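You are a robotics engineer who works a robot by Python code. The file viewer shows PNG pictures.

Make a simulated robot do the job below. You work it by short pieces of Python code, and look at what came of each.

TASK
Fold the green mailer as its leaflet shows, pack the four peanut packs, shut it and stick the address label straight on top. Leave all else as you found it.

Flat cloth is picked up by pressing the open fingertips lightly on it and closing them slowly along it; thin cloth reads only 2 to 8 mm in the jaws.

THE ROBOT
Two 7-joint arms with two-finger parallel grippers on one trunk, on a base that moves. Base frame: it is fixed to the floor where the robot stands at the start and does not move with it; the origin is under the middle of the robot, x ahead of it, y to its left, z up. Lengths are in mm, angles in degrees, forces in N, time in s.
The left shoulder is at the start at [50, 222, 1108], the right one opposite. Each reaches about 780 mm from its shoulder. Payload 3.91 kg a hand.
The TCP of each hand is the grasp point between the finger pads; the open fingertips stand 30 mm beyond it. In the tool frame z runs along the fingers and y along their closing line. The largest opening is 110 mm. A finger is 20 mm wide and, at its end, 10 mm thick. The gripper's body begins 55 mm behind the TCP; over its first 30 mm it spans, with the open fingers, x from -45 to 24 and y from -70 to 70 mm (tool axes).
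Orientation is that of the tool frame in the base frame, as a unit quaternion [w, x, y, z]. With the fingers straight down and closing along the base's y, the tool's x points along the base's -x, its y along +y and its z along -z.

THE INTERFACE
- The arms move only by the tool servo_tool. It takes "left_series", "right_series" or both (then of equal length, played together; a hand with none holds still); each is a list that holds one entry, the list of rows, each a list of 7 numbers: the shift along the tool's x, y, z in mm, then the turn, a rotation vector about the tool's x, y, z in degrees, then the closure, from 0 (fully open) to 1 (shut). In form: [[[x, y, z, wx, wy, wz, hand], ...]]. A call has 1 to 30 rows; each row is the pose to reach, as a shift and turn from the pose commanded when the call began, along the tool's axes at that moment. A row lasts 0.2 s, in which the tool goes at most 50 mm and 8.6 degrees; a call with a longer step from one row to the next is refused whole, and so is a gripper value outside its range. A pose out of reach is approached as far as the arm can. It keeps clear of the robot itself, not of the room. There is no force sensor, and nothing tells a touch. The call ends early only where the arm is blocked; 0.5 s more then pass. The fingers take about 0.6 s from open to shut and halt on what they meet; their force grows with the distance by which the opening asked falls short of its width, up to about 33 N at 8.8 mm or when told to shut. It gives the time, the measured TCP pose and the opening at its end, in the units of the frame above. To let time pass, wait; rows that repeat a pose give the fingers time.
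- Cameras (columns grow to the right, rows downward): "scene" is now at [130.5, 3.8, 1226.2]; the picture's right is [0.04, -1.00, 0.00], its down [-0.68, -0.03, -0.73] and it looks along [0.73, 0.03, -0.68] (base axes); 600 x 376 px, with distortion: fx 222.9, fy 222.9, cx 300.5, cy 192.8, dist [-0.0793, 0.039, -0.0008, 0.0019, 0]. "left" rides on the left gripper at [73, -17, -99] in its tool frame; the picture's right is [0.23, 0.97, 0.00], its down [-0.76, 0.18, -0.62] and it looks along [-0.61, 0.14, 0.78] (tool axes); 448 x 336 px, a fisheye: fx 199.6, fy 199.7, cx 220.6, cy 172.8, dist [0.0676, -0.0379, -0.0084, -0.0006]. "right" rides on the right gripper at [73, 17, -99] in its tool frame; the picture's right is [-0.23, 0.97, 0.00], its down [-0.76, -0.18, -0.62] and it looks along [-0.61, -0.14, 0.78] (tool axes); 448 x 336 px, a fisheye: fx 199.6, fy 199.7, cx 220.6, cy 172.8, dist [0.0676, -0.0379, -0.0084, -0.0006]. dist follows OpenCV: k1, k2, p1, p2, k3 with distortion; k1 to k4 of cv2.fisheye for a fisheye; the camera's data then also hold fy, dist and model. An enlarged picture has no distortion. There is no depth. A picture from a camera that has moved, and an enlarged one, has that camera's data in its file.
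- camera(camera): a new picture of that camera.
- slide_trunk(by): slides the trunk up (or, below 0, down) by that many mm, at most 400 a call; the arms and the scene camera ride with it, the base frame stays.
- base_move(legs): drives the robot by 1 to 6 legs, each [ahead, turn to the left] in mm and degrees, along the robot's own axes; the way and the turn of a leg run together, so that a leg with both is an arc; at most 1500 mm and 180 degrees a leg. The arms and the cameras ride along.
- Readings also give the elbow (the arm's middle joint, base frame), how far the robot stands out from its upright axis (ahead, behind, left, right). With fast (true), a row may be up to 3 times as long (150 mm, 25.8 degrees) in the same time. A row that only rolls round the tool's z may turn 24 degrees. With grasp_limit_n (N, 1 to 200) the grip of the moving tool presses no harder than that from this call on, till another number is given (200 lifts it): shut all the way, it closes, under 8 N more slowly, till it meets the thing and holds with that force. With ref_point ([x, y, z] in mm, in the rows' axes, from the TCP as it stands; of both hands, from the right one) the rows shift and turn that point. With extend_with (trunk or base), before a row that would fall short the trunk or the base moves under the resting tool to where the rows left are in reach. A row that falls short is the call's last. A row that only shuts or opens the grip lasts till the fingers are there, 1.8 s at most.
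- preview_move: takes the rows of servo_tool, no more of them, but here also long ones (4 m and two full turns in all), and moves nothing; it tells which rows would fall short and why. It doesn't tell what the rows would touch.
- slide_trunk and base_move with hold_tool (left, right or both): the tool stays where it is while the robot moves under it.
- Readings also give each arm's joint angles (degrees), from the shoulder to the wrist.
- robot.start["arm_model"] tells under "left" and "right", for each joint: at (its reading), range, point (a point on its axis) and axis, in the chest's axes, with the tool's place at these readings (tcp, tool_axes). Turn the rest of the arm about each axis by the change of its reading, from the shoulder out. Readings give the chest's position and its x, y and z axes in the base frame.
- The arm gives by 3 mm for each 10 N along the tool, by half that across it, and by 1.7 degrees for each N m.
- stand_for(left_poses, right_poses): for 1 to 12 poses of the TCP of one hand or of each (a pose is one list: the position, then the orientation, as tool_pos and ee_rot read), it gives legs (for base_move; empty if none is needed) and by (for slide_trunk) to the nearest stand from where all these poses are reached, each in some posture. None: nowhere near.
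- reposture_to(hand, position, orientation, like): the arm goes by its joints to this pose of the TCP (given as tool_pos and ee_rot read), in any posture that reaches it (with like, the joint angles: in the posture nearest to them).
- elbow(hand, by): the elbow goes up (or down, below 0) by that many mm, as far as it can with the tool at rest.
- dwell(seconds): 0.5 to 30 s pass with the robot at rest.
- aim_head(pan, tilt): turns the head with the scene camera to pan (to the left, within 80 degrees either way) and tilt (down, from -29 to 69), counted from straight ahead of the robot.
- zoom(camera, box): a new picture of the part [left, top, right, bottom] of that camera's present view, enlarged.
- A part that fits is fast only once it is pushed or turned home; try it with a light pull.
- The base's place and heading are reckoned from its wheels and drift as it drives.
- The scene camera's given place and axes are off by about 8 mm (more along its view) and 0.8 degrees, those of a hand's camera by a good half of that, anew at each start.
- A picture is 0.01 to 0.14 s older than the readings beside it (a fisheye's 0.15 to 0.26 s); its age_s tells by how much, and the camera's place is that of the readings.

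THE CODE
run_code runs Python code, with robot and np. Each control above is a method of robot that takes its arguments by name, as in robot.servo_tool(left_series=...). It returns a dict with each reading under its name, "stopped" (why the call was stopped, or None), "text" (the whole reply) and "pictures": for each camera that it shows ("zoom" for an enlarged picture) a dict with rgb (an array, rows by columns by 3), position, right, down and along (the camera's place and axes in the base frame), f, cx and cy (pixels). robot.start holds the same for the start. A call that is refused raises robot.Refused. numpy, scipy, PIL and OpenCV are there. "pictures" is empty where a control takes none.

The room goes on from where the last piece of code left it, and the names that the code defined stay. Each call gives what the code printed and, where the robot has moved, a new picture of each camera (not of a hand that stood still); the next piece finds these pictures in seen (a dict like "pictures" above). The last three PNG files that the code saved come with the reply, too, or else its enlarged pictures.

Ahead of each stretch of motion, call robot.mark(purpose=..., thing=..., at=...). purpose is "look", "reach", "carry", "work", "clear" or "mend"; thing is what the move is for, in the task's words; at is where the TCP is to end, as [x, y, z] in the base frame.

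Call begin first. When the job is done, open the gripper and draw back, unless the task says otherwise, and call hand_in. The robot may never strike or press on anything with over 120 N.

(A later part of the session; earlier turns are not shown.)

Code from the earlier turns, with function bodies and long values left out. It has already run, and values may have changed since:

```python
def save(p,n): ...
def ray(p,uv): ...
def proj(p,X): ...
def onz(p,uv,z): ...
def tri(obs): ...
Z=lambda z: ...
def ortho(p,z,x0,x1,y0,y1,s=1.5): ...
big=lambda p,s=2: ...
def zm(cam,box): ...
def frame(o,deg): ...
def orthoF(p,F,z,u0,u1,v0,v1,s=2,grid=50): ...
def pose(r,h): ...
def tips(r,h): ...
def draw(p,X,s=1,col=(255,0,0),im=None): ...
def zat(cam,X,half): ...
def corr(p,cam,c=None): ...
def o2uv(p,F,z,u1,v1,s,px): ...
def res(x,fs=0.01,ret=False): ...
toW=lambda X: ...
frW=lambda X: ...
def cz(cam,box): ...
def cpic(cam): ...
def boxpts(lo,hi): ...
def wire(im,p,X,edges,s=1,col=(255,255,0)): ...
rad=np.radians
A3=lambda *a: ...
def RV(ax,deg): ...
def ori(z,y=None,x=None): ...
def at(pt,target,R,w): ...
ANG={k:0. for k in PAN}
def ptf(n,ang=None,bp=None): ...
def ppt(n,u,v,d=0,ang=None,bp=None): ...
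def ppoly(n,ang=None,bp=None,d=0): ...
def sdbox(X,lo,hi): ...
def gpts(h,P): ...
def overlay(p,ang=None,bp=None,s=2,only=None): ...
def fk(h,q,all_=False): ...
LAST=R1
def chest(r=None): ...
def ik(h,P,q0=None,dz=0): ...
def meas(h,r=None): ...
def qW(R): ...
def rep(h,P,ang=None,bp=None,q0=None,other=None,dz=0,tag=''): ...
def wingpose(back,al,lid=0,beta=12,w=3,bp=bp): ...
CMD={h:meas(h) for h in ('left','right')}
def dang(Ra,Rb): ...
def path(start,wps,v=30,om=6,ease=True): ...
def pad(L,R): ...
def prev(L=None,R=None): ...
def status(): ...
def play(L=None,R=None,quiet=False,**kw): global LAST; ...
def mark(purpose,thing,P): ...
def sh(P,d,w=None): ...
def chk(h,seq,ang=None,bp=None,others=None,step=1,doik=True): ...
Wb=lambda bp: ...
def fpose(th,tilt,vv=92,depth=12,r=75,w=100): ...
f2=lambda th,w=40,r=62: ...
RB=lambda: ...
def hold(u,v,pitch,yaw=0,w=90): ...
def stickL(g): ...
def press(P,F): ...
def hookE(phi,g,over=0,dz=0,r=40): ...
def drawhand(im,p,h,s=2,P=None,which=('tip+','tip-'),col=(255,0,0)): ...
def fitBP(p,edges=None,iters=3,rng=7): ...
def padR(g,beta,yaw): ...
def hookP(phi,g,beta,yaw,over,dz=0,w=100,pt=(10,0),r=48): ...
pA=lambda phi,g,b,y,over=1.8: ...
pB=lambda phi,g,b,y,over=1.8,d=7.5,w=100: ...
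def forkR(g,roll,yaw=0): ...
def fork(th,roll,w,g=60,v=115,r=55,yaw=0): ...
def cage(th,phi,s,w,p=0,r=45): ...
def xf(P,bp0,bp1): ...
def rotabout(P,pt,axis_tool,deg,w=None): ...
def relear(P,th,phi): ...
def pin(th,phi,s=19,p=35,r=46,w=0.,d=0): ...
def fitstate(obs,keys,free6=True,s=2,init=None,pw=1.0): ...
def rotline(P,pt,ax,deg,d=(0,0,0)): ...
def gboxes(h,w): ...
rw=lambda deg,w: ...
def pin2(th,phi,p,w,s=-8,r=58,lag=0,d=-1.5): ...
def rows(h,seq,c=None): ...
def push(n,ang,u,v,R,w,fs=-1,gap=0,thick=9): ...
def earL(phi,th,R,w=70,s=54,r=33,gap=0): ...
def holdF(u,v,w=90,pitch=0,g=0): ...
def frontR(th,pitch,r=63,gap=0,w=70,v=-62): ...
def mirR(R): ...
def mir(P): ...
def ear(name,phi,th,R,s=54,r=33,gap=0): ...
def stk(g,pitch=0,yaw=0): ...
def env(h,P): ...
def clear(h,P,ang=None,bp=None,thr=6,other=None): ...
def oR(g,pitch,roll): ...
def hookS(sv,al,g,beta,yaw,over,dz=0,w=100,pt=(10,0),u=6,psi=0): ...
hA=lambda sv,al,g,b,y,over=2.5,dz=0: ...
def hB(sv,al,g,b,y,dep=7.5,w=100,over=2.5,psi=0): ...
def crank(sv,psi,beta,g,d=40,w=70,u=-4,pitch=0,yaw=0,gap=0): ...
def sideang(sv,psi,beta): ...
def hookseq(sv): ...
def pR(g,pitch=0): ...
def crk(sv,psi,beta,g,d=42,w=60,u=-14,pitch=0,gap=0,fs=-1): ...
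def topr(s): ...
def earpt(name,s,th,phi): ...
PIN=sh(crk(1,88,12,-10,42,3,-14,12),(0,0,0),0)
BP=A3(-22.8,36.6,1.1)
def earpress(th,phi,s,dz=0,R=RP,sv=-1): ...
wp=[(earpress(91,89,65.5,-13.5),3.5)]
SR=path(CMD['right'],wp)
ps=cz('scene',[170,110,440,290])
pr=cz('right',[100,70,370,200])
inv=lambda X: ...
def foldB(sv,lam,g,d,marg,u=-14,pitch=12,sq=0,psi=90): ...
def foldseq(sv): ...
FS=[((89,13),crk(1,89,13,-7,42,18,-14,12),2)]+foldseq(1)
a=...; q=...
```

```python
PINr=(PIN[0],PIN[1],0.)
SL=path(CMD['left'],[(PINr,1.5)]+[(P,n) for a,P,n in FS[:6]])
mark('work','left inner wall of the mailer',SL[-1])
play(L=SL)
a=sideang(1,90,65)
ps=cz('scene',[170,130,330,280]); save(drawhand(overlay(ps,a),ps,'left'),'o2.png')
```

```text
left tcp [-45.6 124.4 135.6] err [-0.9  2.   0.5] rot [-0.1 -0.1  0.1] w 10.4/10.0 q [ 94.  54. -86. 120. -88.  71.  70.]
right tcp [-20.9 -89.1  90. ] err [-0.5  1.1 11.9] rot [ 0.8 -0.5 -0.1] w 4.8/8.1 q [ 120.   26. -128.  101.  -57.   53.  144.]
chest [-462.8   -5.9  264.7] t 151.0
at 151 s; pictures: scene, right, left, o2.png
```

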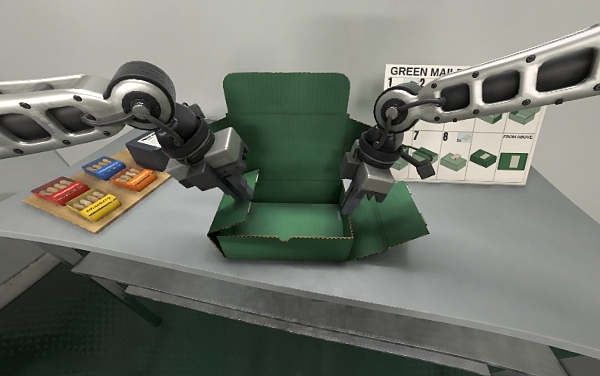

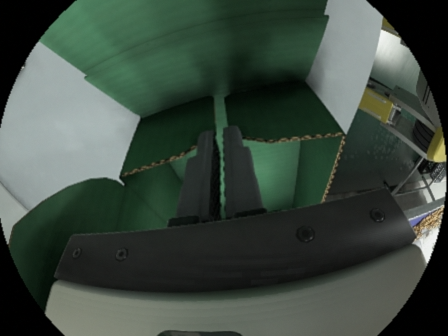

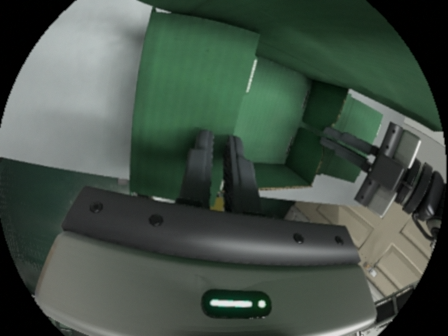

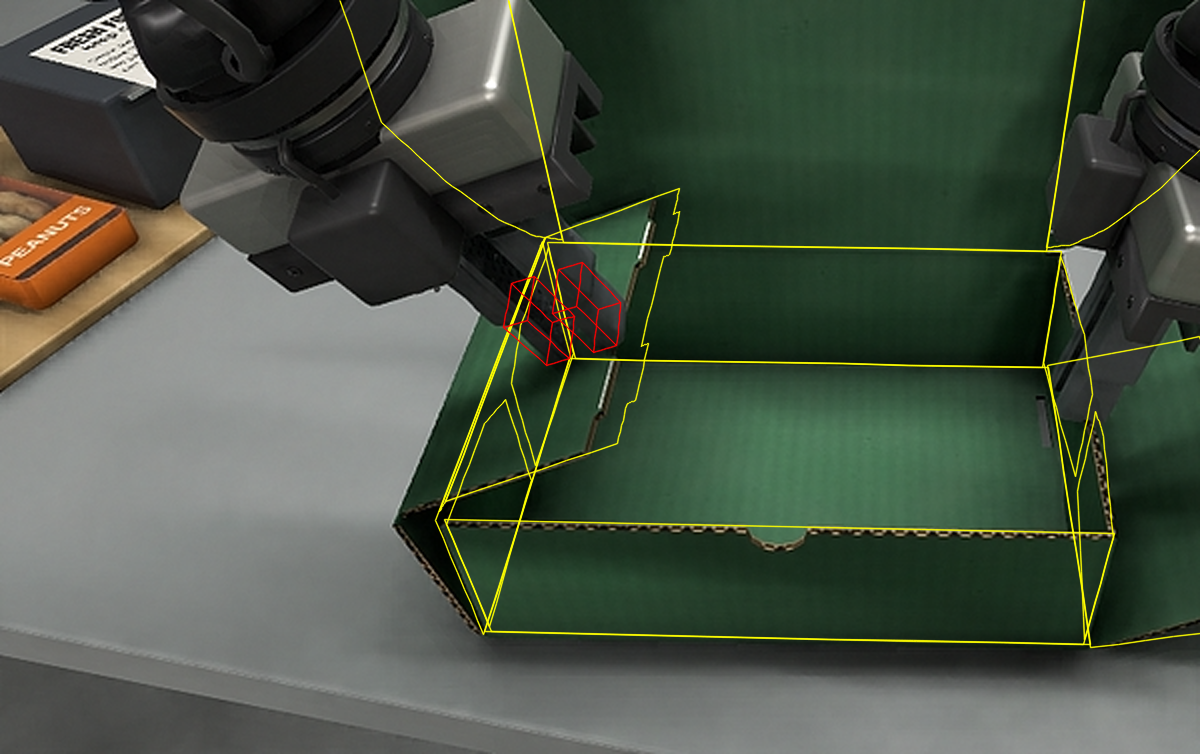

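```python
pz=cz('scene',[195,165,275,265]); save(big(pz,2),'o1.png')
pl=cz('left',[110,0,330,220]); save(big(pl,2),'o2.png')
pw=cz('scene',[190,60,440,275]); save(overlay(pw,sideang(1,80,76)),'o3.png')
```

```text
at 151 s; pictures: o1.png, o2.png, o3.png
```

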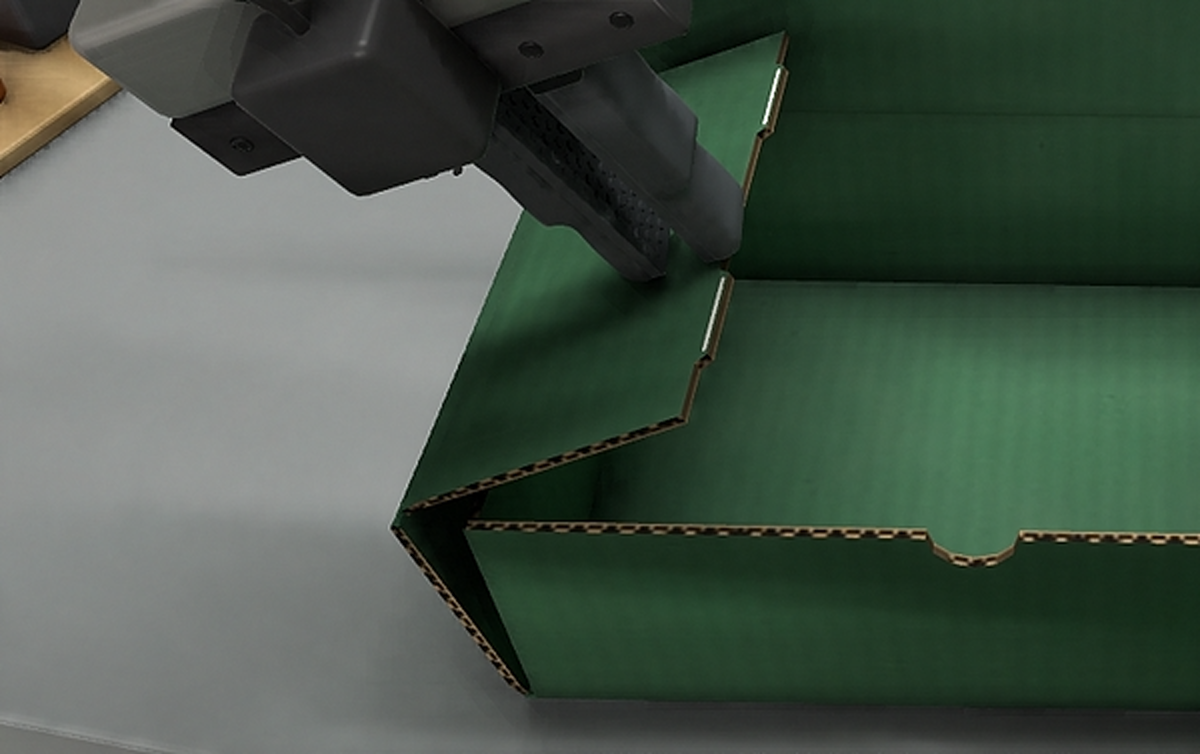

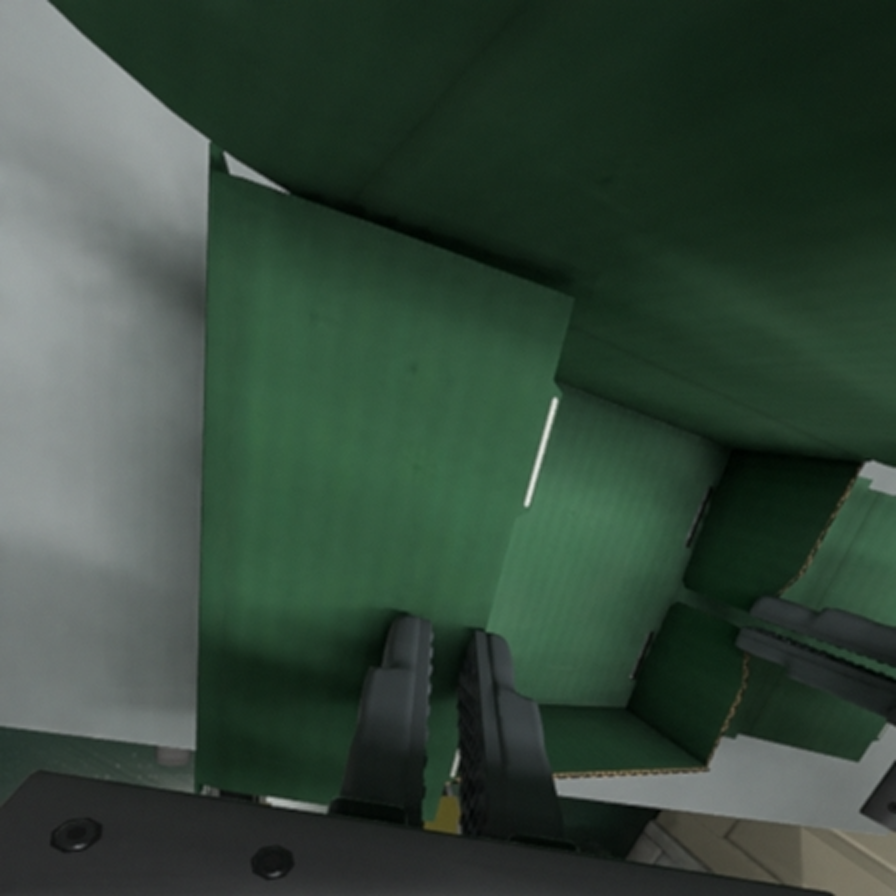

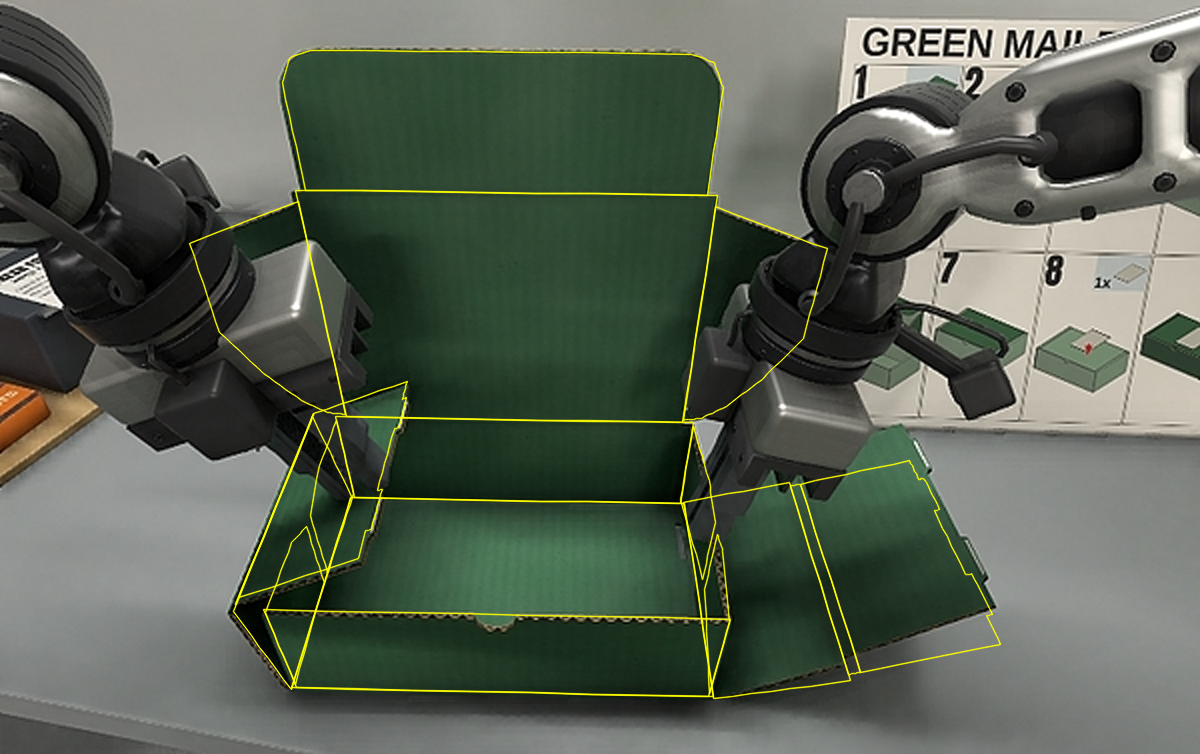

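```python
obs=[(pz,(396,528),'oL',-80,197.7,0),(pz,(686,419),'iL',-73.5,276.8,0),(pz,(786,33),'iL',73.5,276.8,-1),(pz,(408,513),'iL',-76,204.5,0),(pz,(469,525),'front',-153.6,119.5,0),(pz,(527,692),'oL',-80,122.3,0),(pz,(731,278),'iL',-28,280,0),(pz,(708,358),'iL',-53,280,0)]
x=fitstate(obs,['front','oL','sL','iL'],free6=False,init=sideang(1,80,76))
a=dict(zip(['front','oL','sL','iL'],x[6:])); Rp,t=ptf('iL',a,x[:3]); m=meas('left')
for nm,y in (('A back',-m[2]/2-9),('A pad',-m[2]/2),('B pad',m[2]/2),('B back',m[2]/2+9)):
    print(nm,[np.round(Rp.T@(m[0]+m[1]@A3(xx,y,30)-t)-A3(0,204.5,0),1) for xx in (-10,10)])
```

```text
bp [-24.3  36.2   1.1] z,roll,pitch [ 0.  0. -0.] {'front': 89.4, 'oL': 78.5, 'sL': 60.6, 'iL': 18.7} res [0.7 1.9 0.7 3.2 0.2 1.8 0.3 1.1]
A back [array([-23.1,  46.7,  -3.9]), array([-3.5, 46.8, -8.1])]
A pad [array([-23.1,  55.7,  -3.7]), array([-3.5, 55.8, -8. ])]
B pad [array([-23.1,  66.1,  -3.5]), array([-3.5, 66.2, -7.8])]
B back [array([-23. ,  75.1,  -3.4]), array([-3.5, 75.2, -7.6])]
at 151 s; pictures: none, as the robot has not moved
```

```python
def foldseq2(sv,d=60.5):
    return [((90,66),crk(sv,90,66,17,d,3,-14,12,0,1),1.5),((90,69),foldB(sv,69,14,d,11),7),((90,88),foldB(sv,88,10,d,2),2.5),((90,120),foldB(sv,120,6,d-.5,0,sq=1),3),((90,150),foldB(sv,150,2,d-1,0,sq=2),3),((90,168),foldB(sv,168,0,d-2,0,sq=3),2.5)]
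F2=foldseq2(1)
SL=path(CMD['left'],[(crk(1,90.5,64,21,52,0,-14,12),3)])
SL+=path(SL[-1],[(P,n) for a,P,n in F2[:2]])
mark('work','left inner wall of the mailer',SL[-1])
play(L=SL)
a=sideang(1,90,69)
ps=cz('scene',[170,130,330,280]); save(drawhand(overlay(ps,a),ps,'left'),'o2.png')
```

```text
left tcp [-45.3 145.2 127.6] err [-0.2  0.6  0.5] rot [-0.2 -0.3  0. ] w 69.5/69.0 q [ 95.  54. -87. 120. -90.  77.  70.]
right tcp [-20.8 -89.2  90. ] err [-0.4  1.  11.9] rot [ 0.8 -0.5 -0.1] w 5.1/8.1 q [ 120.   26. -128.  101.  -57.   53.  144.]
chest [-462.8   -5.9  264.7] t 153.8
at 154 s; pictures: scene, left, o2.png
```

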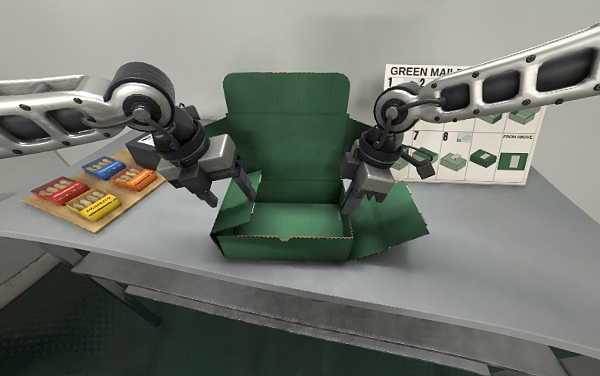

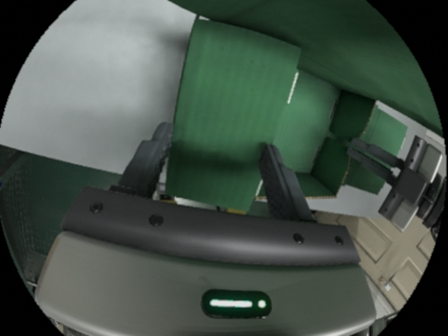

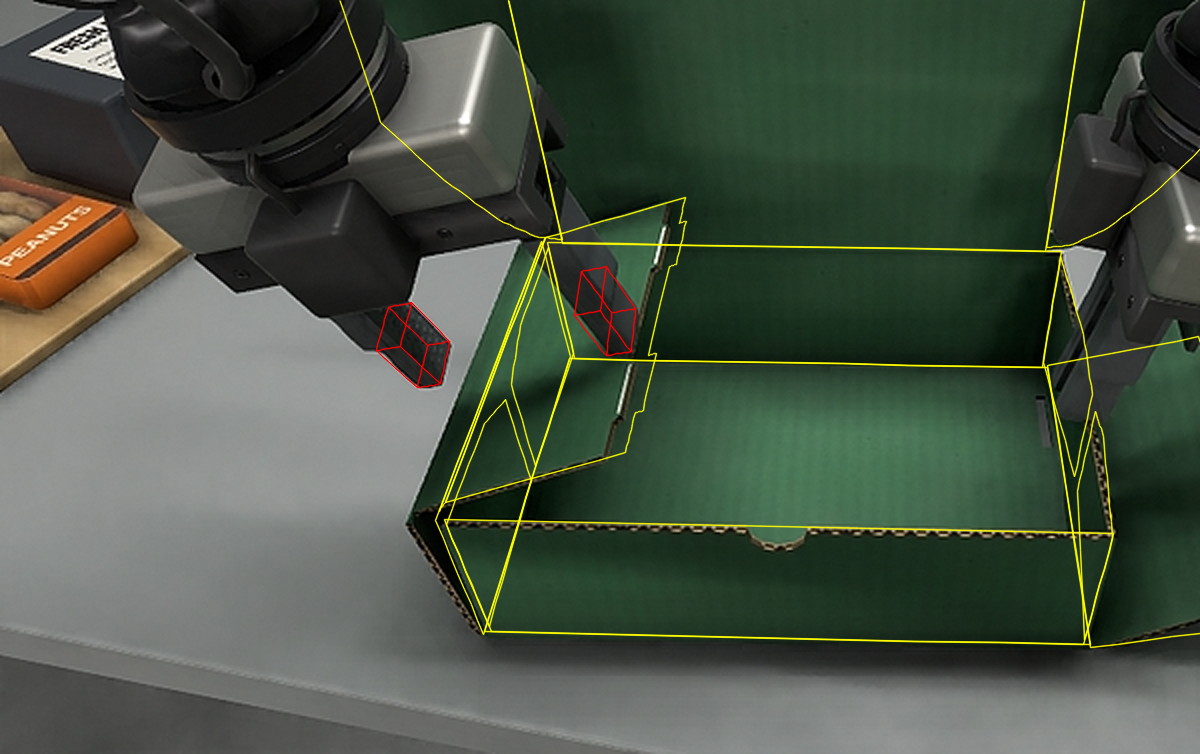

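```python
Pc=crk(1,90,69,27,61,80,-14,12,0,1)
F3=[((84,76),Pc,2.5),((90,82),foldB(1,82,24,60.5,0.5,sq=1),3),((90,100),foldB(1,100,15,60,0,sq=2),2.5),((90,124),foldB(1,124,7,59.5,0,sq=2),2.5)]
for a,P,n in F3:
    print(a,'w %.1f'%P[2],'tips',np.round(inv(P[0]+P[1]@A3(0,-P[2]/2,30))),np.round(inv(P[0]+P[1]@A3(0,P[2]/2,30))),clear('left',P,sideang(1,*a)))
SL=path(CMD['left'],[(P,n) for a,P,n in F3])
mark('work','left inner wall of the mailer',SL[-1])
play(L=SL)
a=sideang(1,90,124)
ps=cz('scene',[170,130,330,280]); save(drawhand(overlay(ps,a),ps,'left'),'o2.png')
```

```text
(84, 76) w 80.0 tips [-14. 138.  70.] [-14.  67. 106.] {'tip+/iL': -0.9}
(90, 82) w 66.4 tips [-14. 124.  66.] [-14.  63.  93.] {'tip-/efL': 1.1, 'tip-/oL': 0.1, 'tip-/sL': 4.3, 'tip+/iL': 0.7}
(90, 100) w 62.6 tips [-14. 123.  58.] [-14.  62.  75.] {'tip-/efL': 0.9, 'tip-/oL': -0.8, 'tip-/sL': 3.8, 'tip+/iL': 0.2}
(90, 124) w 54.2 tips [-14. 123.  45.] [-14.  69.  51.] {'tip-/efL': 0.7, 'fin-/efL': 3.9, 'tip-/oL': -0.8, 'fin-/oL': 2.3, 'tip-/sL': 4.2, 'fin-/sL': 2.9, 'tip+/iL': 0.3}
left tcp [-44.2 137.3  79.7] err [0.8 1.6 2.7] rot [-0.2 -0.5  0. ] w 54.2/54.2 q [ 92.  49. -93. 120. -99.  78.  74.]
right tcp [-18.6 -89.4  88.8] err [ 1.7  0.8 10.7] rot [ 0.7 -0.7 -0.1] w 4.7/8.1 q [ 120.   26. -128.  101.  -57.   53.  144.]
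chest [-462.8   -6.   264.4] t 156.4
at 156 s; pictures: scene, left, o2.png
```

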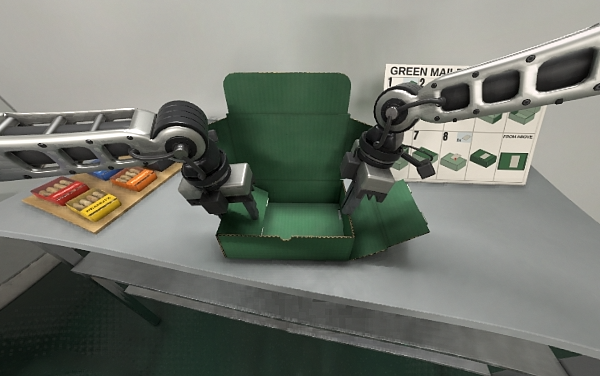

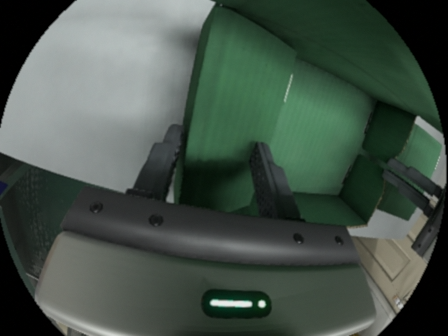

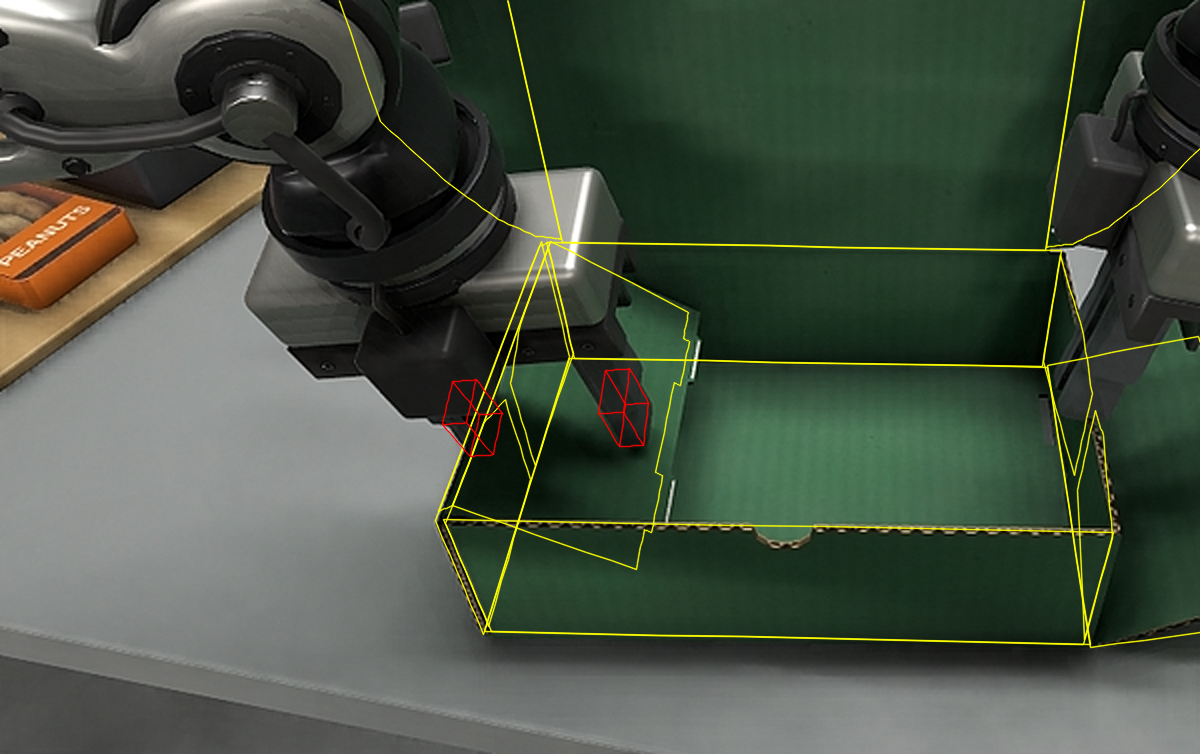

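```python
BP=A3(-22.3,35.5,1.1)
def pinchS(sv,ztip=22,w=0,u=-14,pitch=12,v=119):
    P=at((0,0,30),RB()@A3(u,v,ztip)+A3(BP[0],BP[1],0),pR(0,pitch),w); return P if sv>0 else mir(P)
F4=[(foldB(1,150,2,58,0,sq=2),3),(foldB(1,167,0,57.5,0,sq=4),2.5),(pinchS(1,22,2),2.5)]
SL=path(CMD['left'],F4)+[pinchS(1,22,0)]
mark('work','left inner wall of the mailer',SL[-1])
play(L=SL); print(LAST['text'][:1500])
a=sideang(1,90,180)
ps=cz('scene',[190,170,290,270]); save(big(ps,2),'o2.png')
pl=cz('left',[150,20,330,200]); save(big(pl,2),'o3.png')
```

```text
left tcp [-43.7 146.6  62. ] err [ 1.1 -7.5 10.7] rot [-1.8 -0.5  0.3] w 20.2/0.0 q [  94.   47.  -97.  119. -102.   80.   75.]
right tcp [-17.5 -89.7  91. ] err [ 2.8  0.5 12.9] rot [ 0.9 -1.1 -0.2] w 6.0/8.1 q [ 121.   26. -128.  100.  -57.   53.  144.]
chest [-463.2   -6.5  261.4] t 158.2
time_s: 158.2
left_tool_pos: [600.2, -39.8, 911.5]
left_ee_rot: [0.024, 0.991, -0.075, 0.107]
left_grip_width: 20.2
left_joint angles: [93.5, 47.2, -97.4, 118.9, -101.7, 79.5, 75.2]
left_elbow: [503.5, 255.6, 1121.3]
right_tool_pos: [583.8, -277.0, 940.5]
right_ee_rot: [0.092, -0.644, 0.757, 0.065]
right_grip_width: 6.0
right_joint angles: [120.7, 26.1, -128.2, 100.5, -57.3, 53.2, 144.0]
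right_elbow: [384.6, -501.1, 1239.2]
left joints allow a turn about the tool's z of: [250.0, -100.0]
trunk travel left (down, up): [-354.0, 128.0]
robot x, y, heading: [164.0, -111.7, -10.9]
stands out: [498.0, 293.0, 488.0, 411.0]
chest position: [160.1, -115.6, 1110.9]
chest axes: [[0.9829, -0.1843, 0.0033], [0.1843, 0.9829, 0.0011], [-0.0034, -0.0005, 1.0]]
head pan, tilt: [2.4, 43.0]
at 158 s; pictures: scene, left, o2.png, o3.png
```

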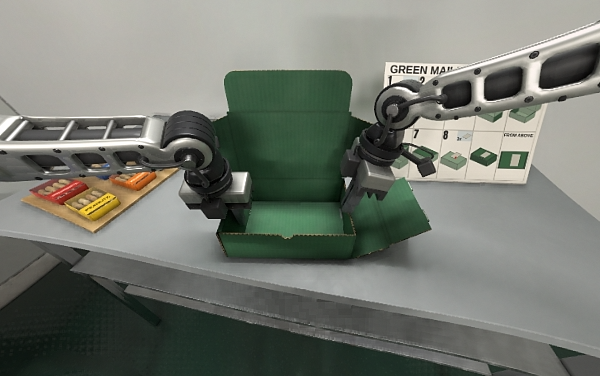

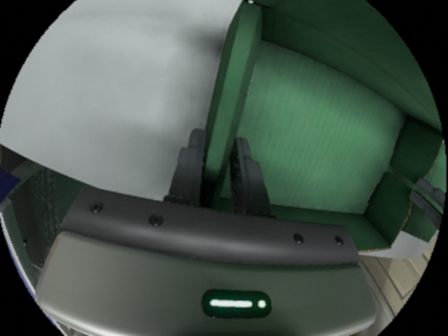

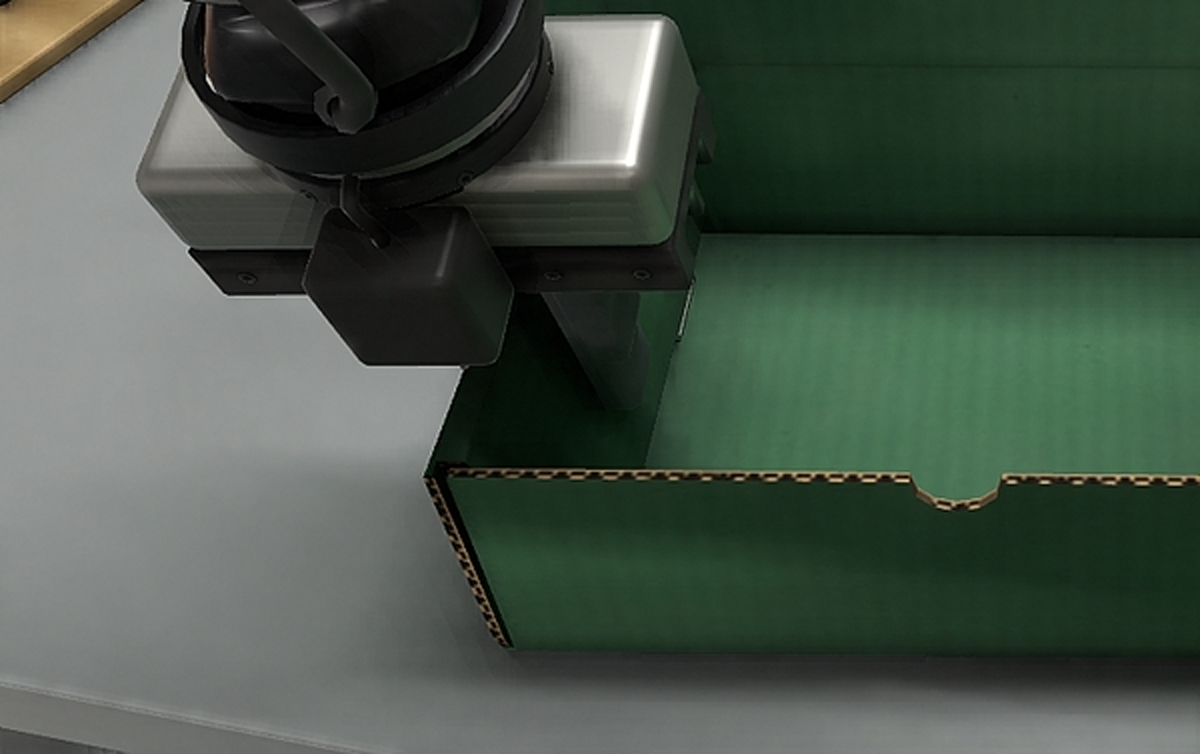

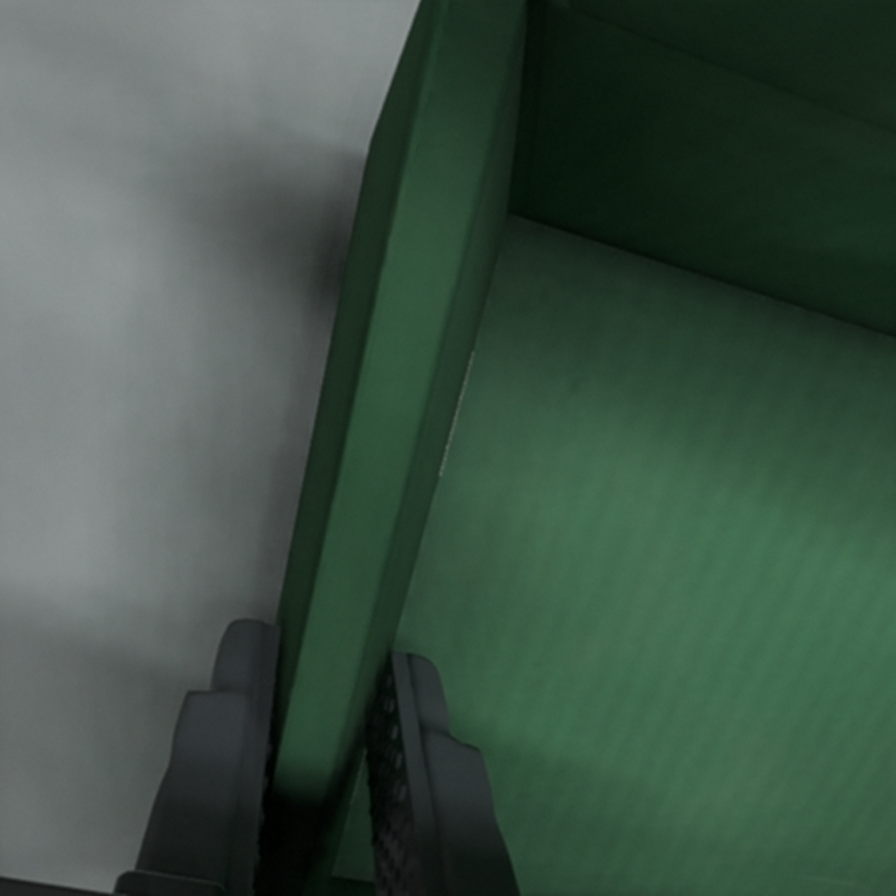

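```python
P1=at((0,0,30),RB()@A3(-14,116.5,32)+A3(BP[0],BP[1],0),pR(4,12),0)
SL=path(CMD['left'],[(P1,3)])+[P1]
mark('work','left inner wall of the mailer',P1)
play(L=SL)
pl=cz('left',[150,20,330,200]); save(big(pl,2),'o3.png')
ps=cz('scene',[190,170,290,270]); save(big(ps,2),'o2.png')
```

```text
left tcp [-44.6 150.7  61.2] err [ 0.2 -2.9 -0.1] rot [-0.6 -0.4  0.3] w 15.5/0.0 q [  93.   50.  -96.  119. -101.   77.   74.]
right tcp [-17.4 -89.5  91. ] err [ 3.   0.7 12.9] rot [ 0.7 -1.  -0.2] w 5.7/8.1 q [ 121.   26. -128.  101.  -57.   53.  144.]
chest [-461.4   -5.1  261.1] t 159.7
at 160 s; pictures: scene, left, o3.png, o2.png
```

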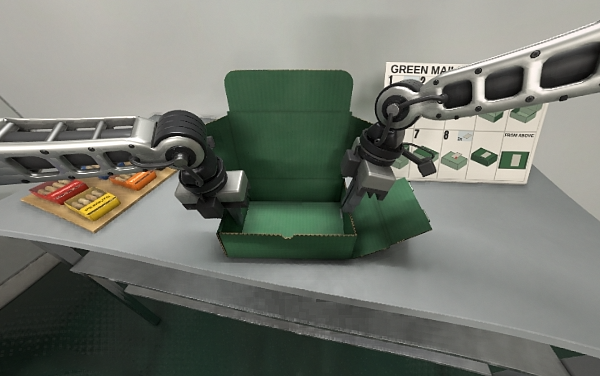

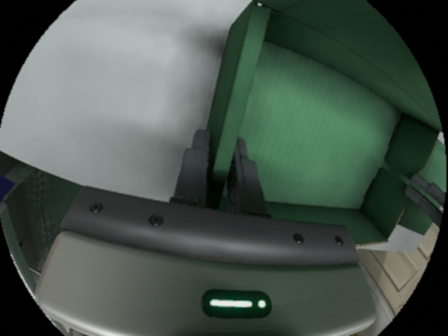

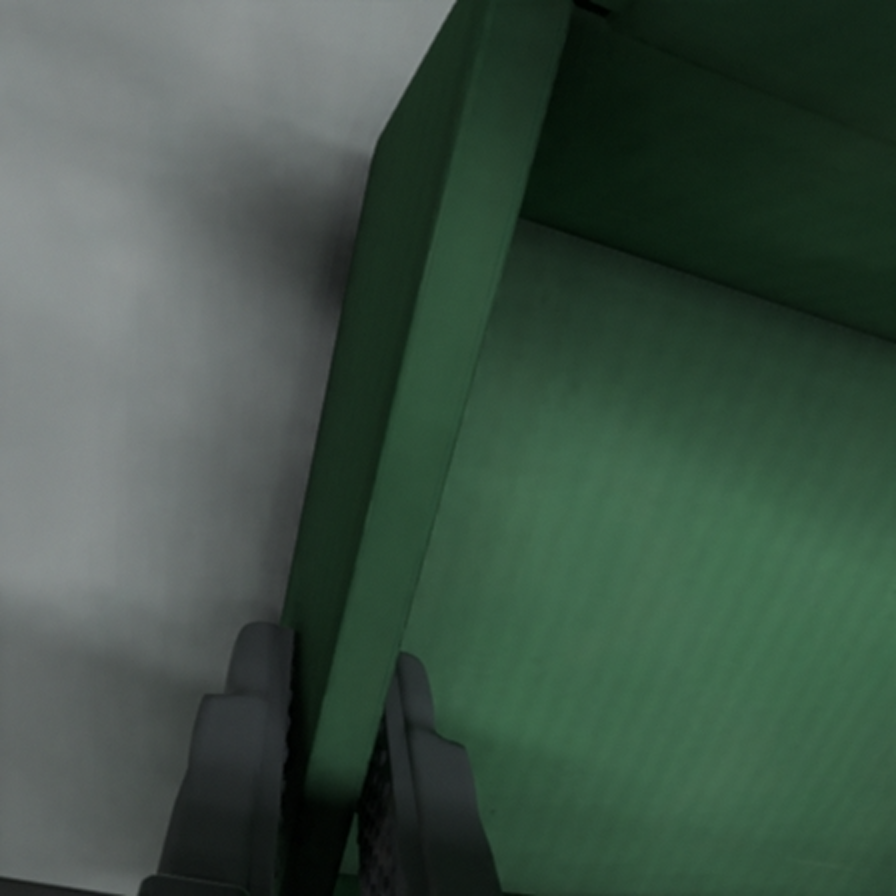

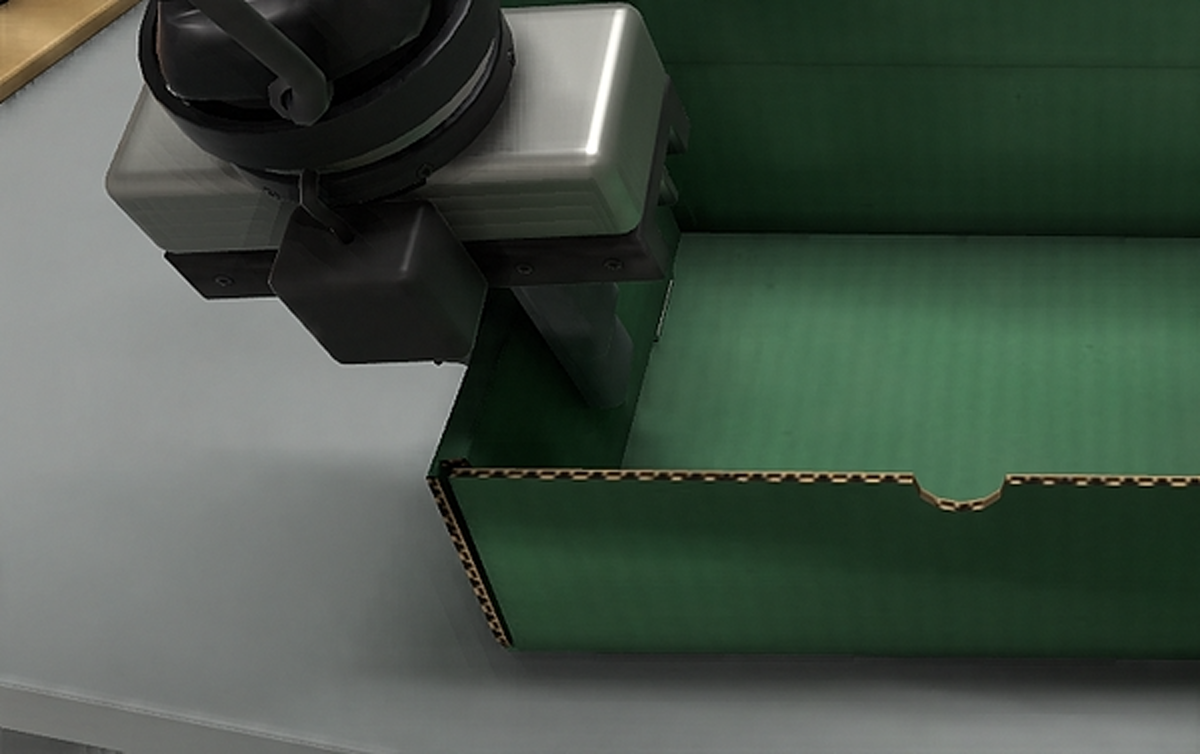

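```python
Pa=at((0,0,30),RB()@A3(-14,113,32)+A3(BP[0],BP[1],0),pR(3,12),27)
Pb_=pinchS(1,12,28,v=112.5); Pc=pinchS(1,12,0,v=118)
print(clear('left',Pb_,sideang(1,90,172),thr=8))
SL=path(CMD['left'],[(Pa,1.5),(Pb_,2.5)])+path(Pb_,[(Pc,3)])+[Pc]
mark('work','left inner wall of the mailer',Pc)
play(L=SL); print([l for l in LAST['text'].split('\n') if 'click' in l.lower() or 'sound' in l.lower()])
pl=cz('left',[150,20,330,200]); save(big(pl,2),'o3.png')
ps=cz('scene',[190,170,290,270]); save(big(ps,2),'o2.png')
```

```text
{'tip+/base': 6.9, 'tip-/efL': 4.2, 'fin-/efL': 4.4, 'tip-/oL': 2.7, 'fin-/oL': 2.7, 'block/oL': 7.5, 'fin-/sL': 2.7, 'block/sL': 6.9, 'tip+/iL': 6.2, 'block/iL': 6.9}
left tcp [-44.1 151.6  43.5] err [ 0.7 -1.5  2.2] rot [ 0.  -0.3  0.3] w 8.8/0.0 q [  92.   46.  -99.  118. -104.   80.   76.]
right tcp [-17.4 -88.5  89.6] err [ 3.   1.8 11.5] rot [ 0.8 -1.1 -0.2] w 6.3/8.1 q [ 121.   26. -128.  101.  -57.   53.  144.]
chest [-461.5   -5.   261.1] t 161.4
[]
at 161 s; pictures: scene, left, o3.png, o2.png
```

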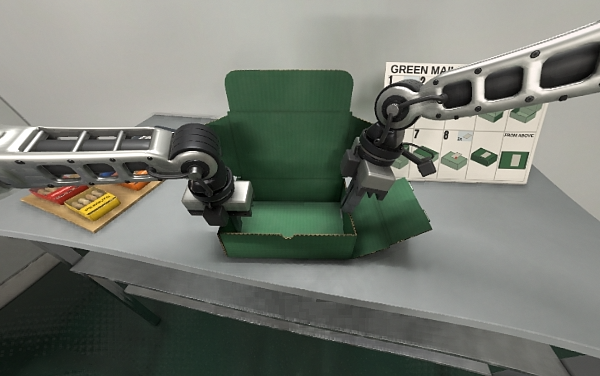

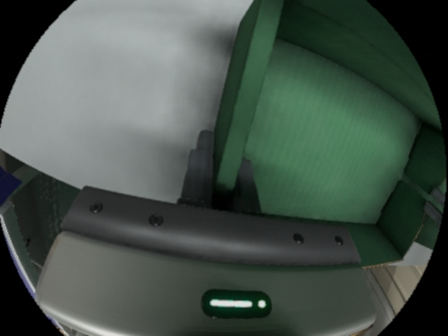

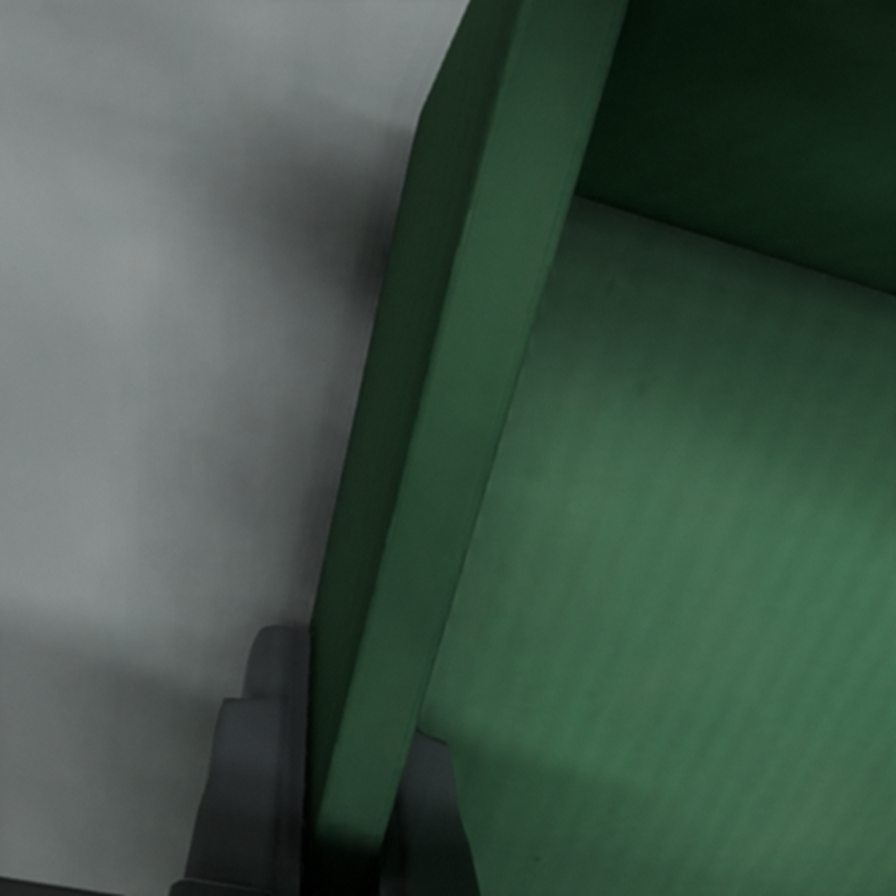

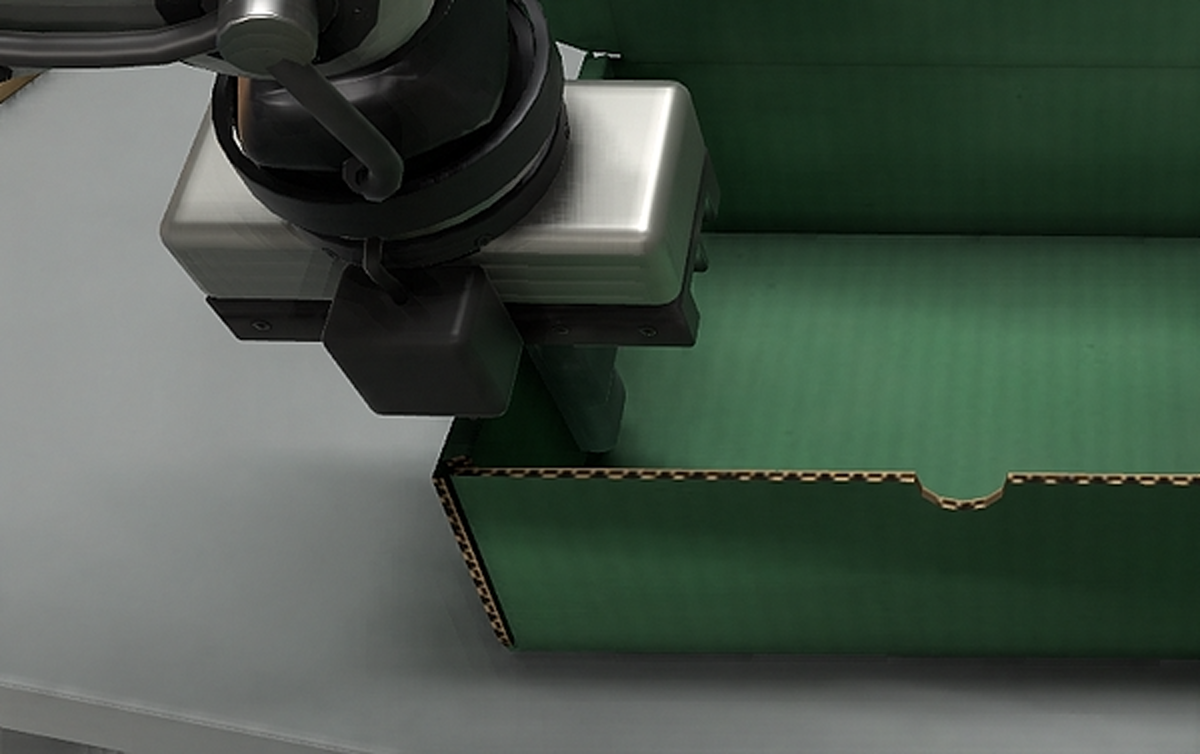

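```python
print(LAST['text'][-600:])
ps=cz('scene',[205,220,245,245]); save(big(ps,2),'o1.png'); save(overlay(ps,sideang(1,90,180),None,2,['oL','sL','iL','front']),'o2.png')
```

```text
left_elbow: [505.0, 250.5, 1114.5]
right_tool_pos: [584.2, -275.8, 939.1]
right_ee_rot: [0.091, -0.644, 0.757, 0.065]
right_grip_width: 6.3
right_joint angles: [120.8, 26.2, -128.2, 100.6, -57.2, 53.2, 144.0]
right_elbow: [388.0, -501.2, 1239.7]
left joints allow a turn about the tool's z of: [250.0, -100.0]
trunk travel left (down, up): [-354.0, 128.0]
robot x, y, heading: [164.0, -111.5, -10.9]
stands out: [499.0, 293.0, 487.0, 410.0]
chest position: [162.1, -114.4, 1110.6]
chest axes: [[0.9829, -0.1841, 0.0024], [0.1841, 0.9829, -0.0001], [-0.0023, 0.0005, 1.0]]
head pan, tilt: [2.4, 43.0]
at 161 s; pictures: o1.png, o2.png
```

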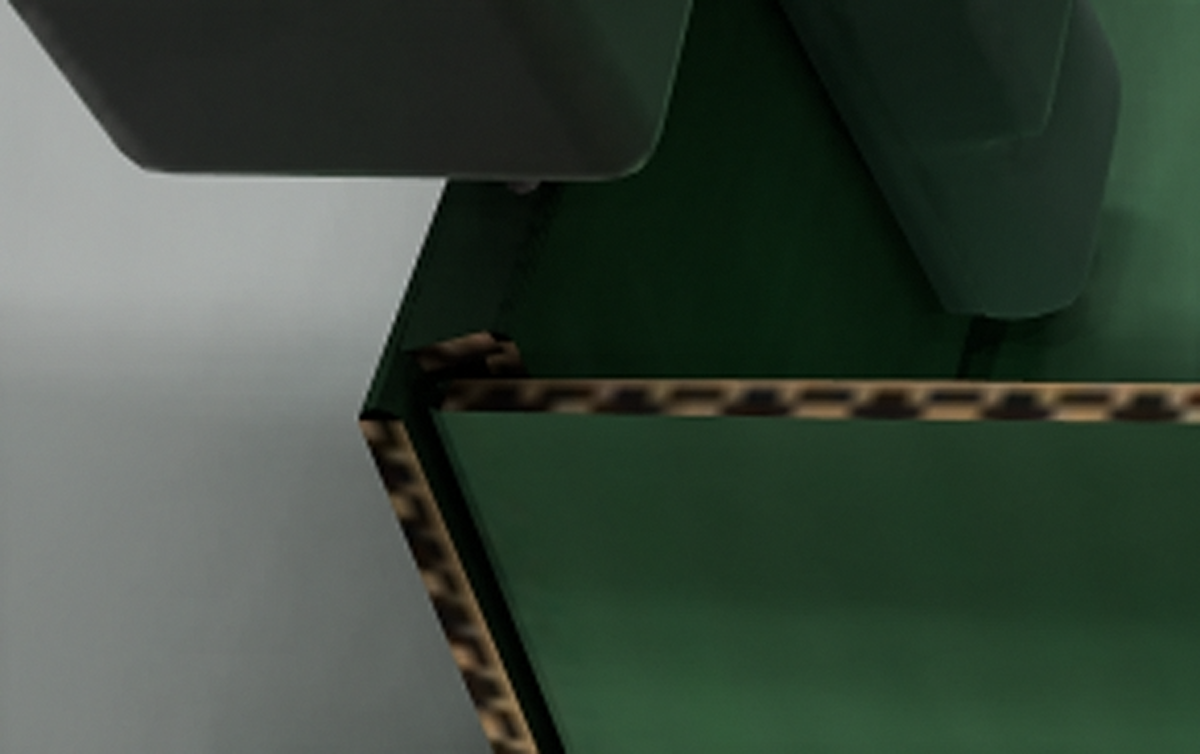

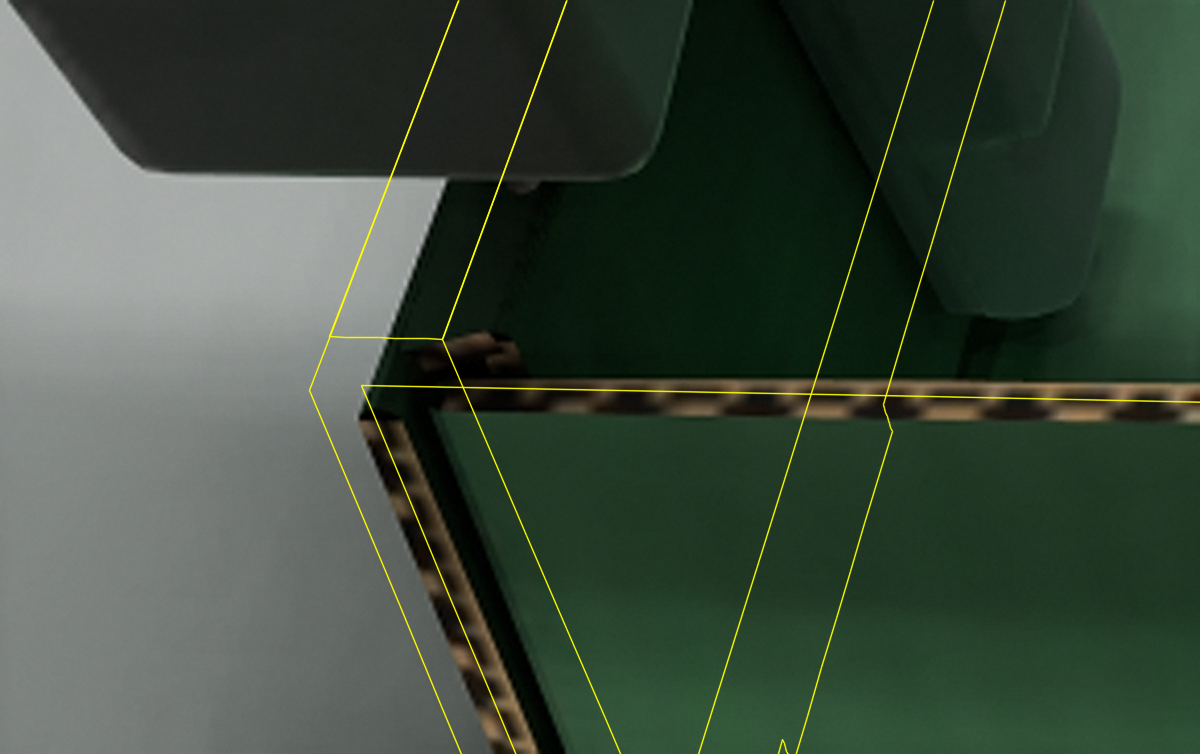

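```python
BP=A3(-22.8,32.8,1.1)
Pd=pinchS(1,4,0,v=119.3)
SL=path(CMD['left'],[(Pd,4)])
mark('work','left inner wall of the mailer',Pd)
play(L=SL,grasp_limit_n=14); print([l for l in LAST['text'].split('\n') if ':' not in l or 'click' in l.lower()])
ps=cz('scene',[205,220,245,245]); save(big(ps,2),'o1.png')
pl=cz('left',[150,0,330,200]); save(big(pl,2),'o3.png')
```

```text
left tcp [-44.2 151.5  42.6] err [ 1.1 -0.2  9.3] rot [ 0.  -0.4  0.4] w 9.4/0.0 q [  91.   46.  -99.  118. -105.   80.   76.]
right tcp [-17.4 -88.7  89.6] err [ 2.9  1.5 11.5] rot [ 0.8 -1.3 -0.2] w 6.2/8.1 q [ 121.   26. -128.  101.  -57.   53.  144.]
chest [-463.3   -6.7  260.8] t 162.5
[]
at 163 s; pictures: scene, o1.png, o3.png
```

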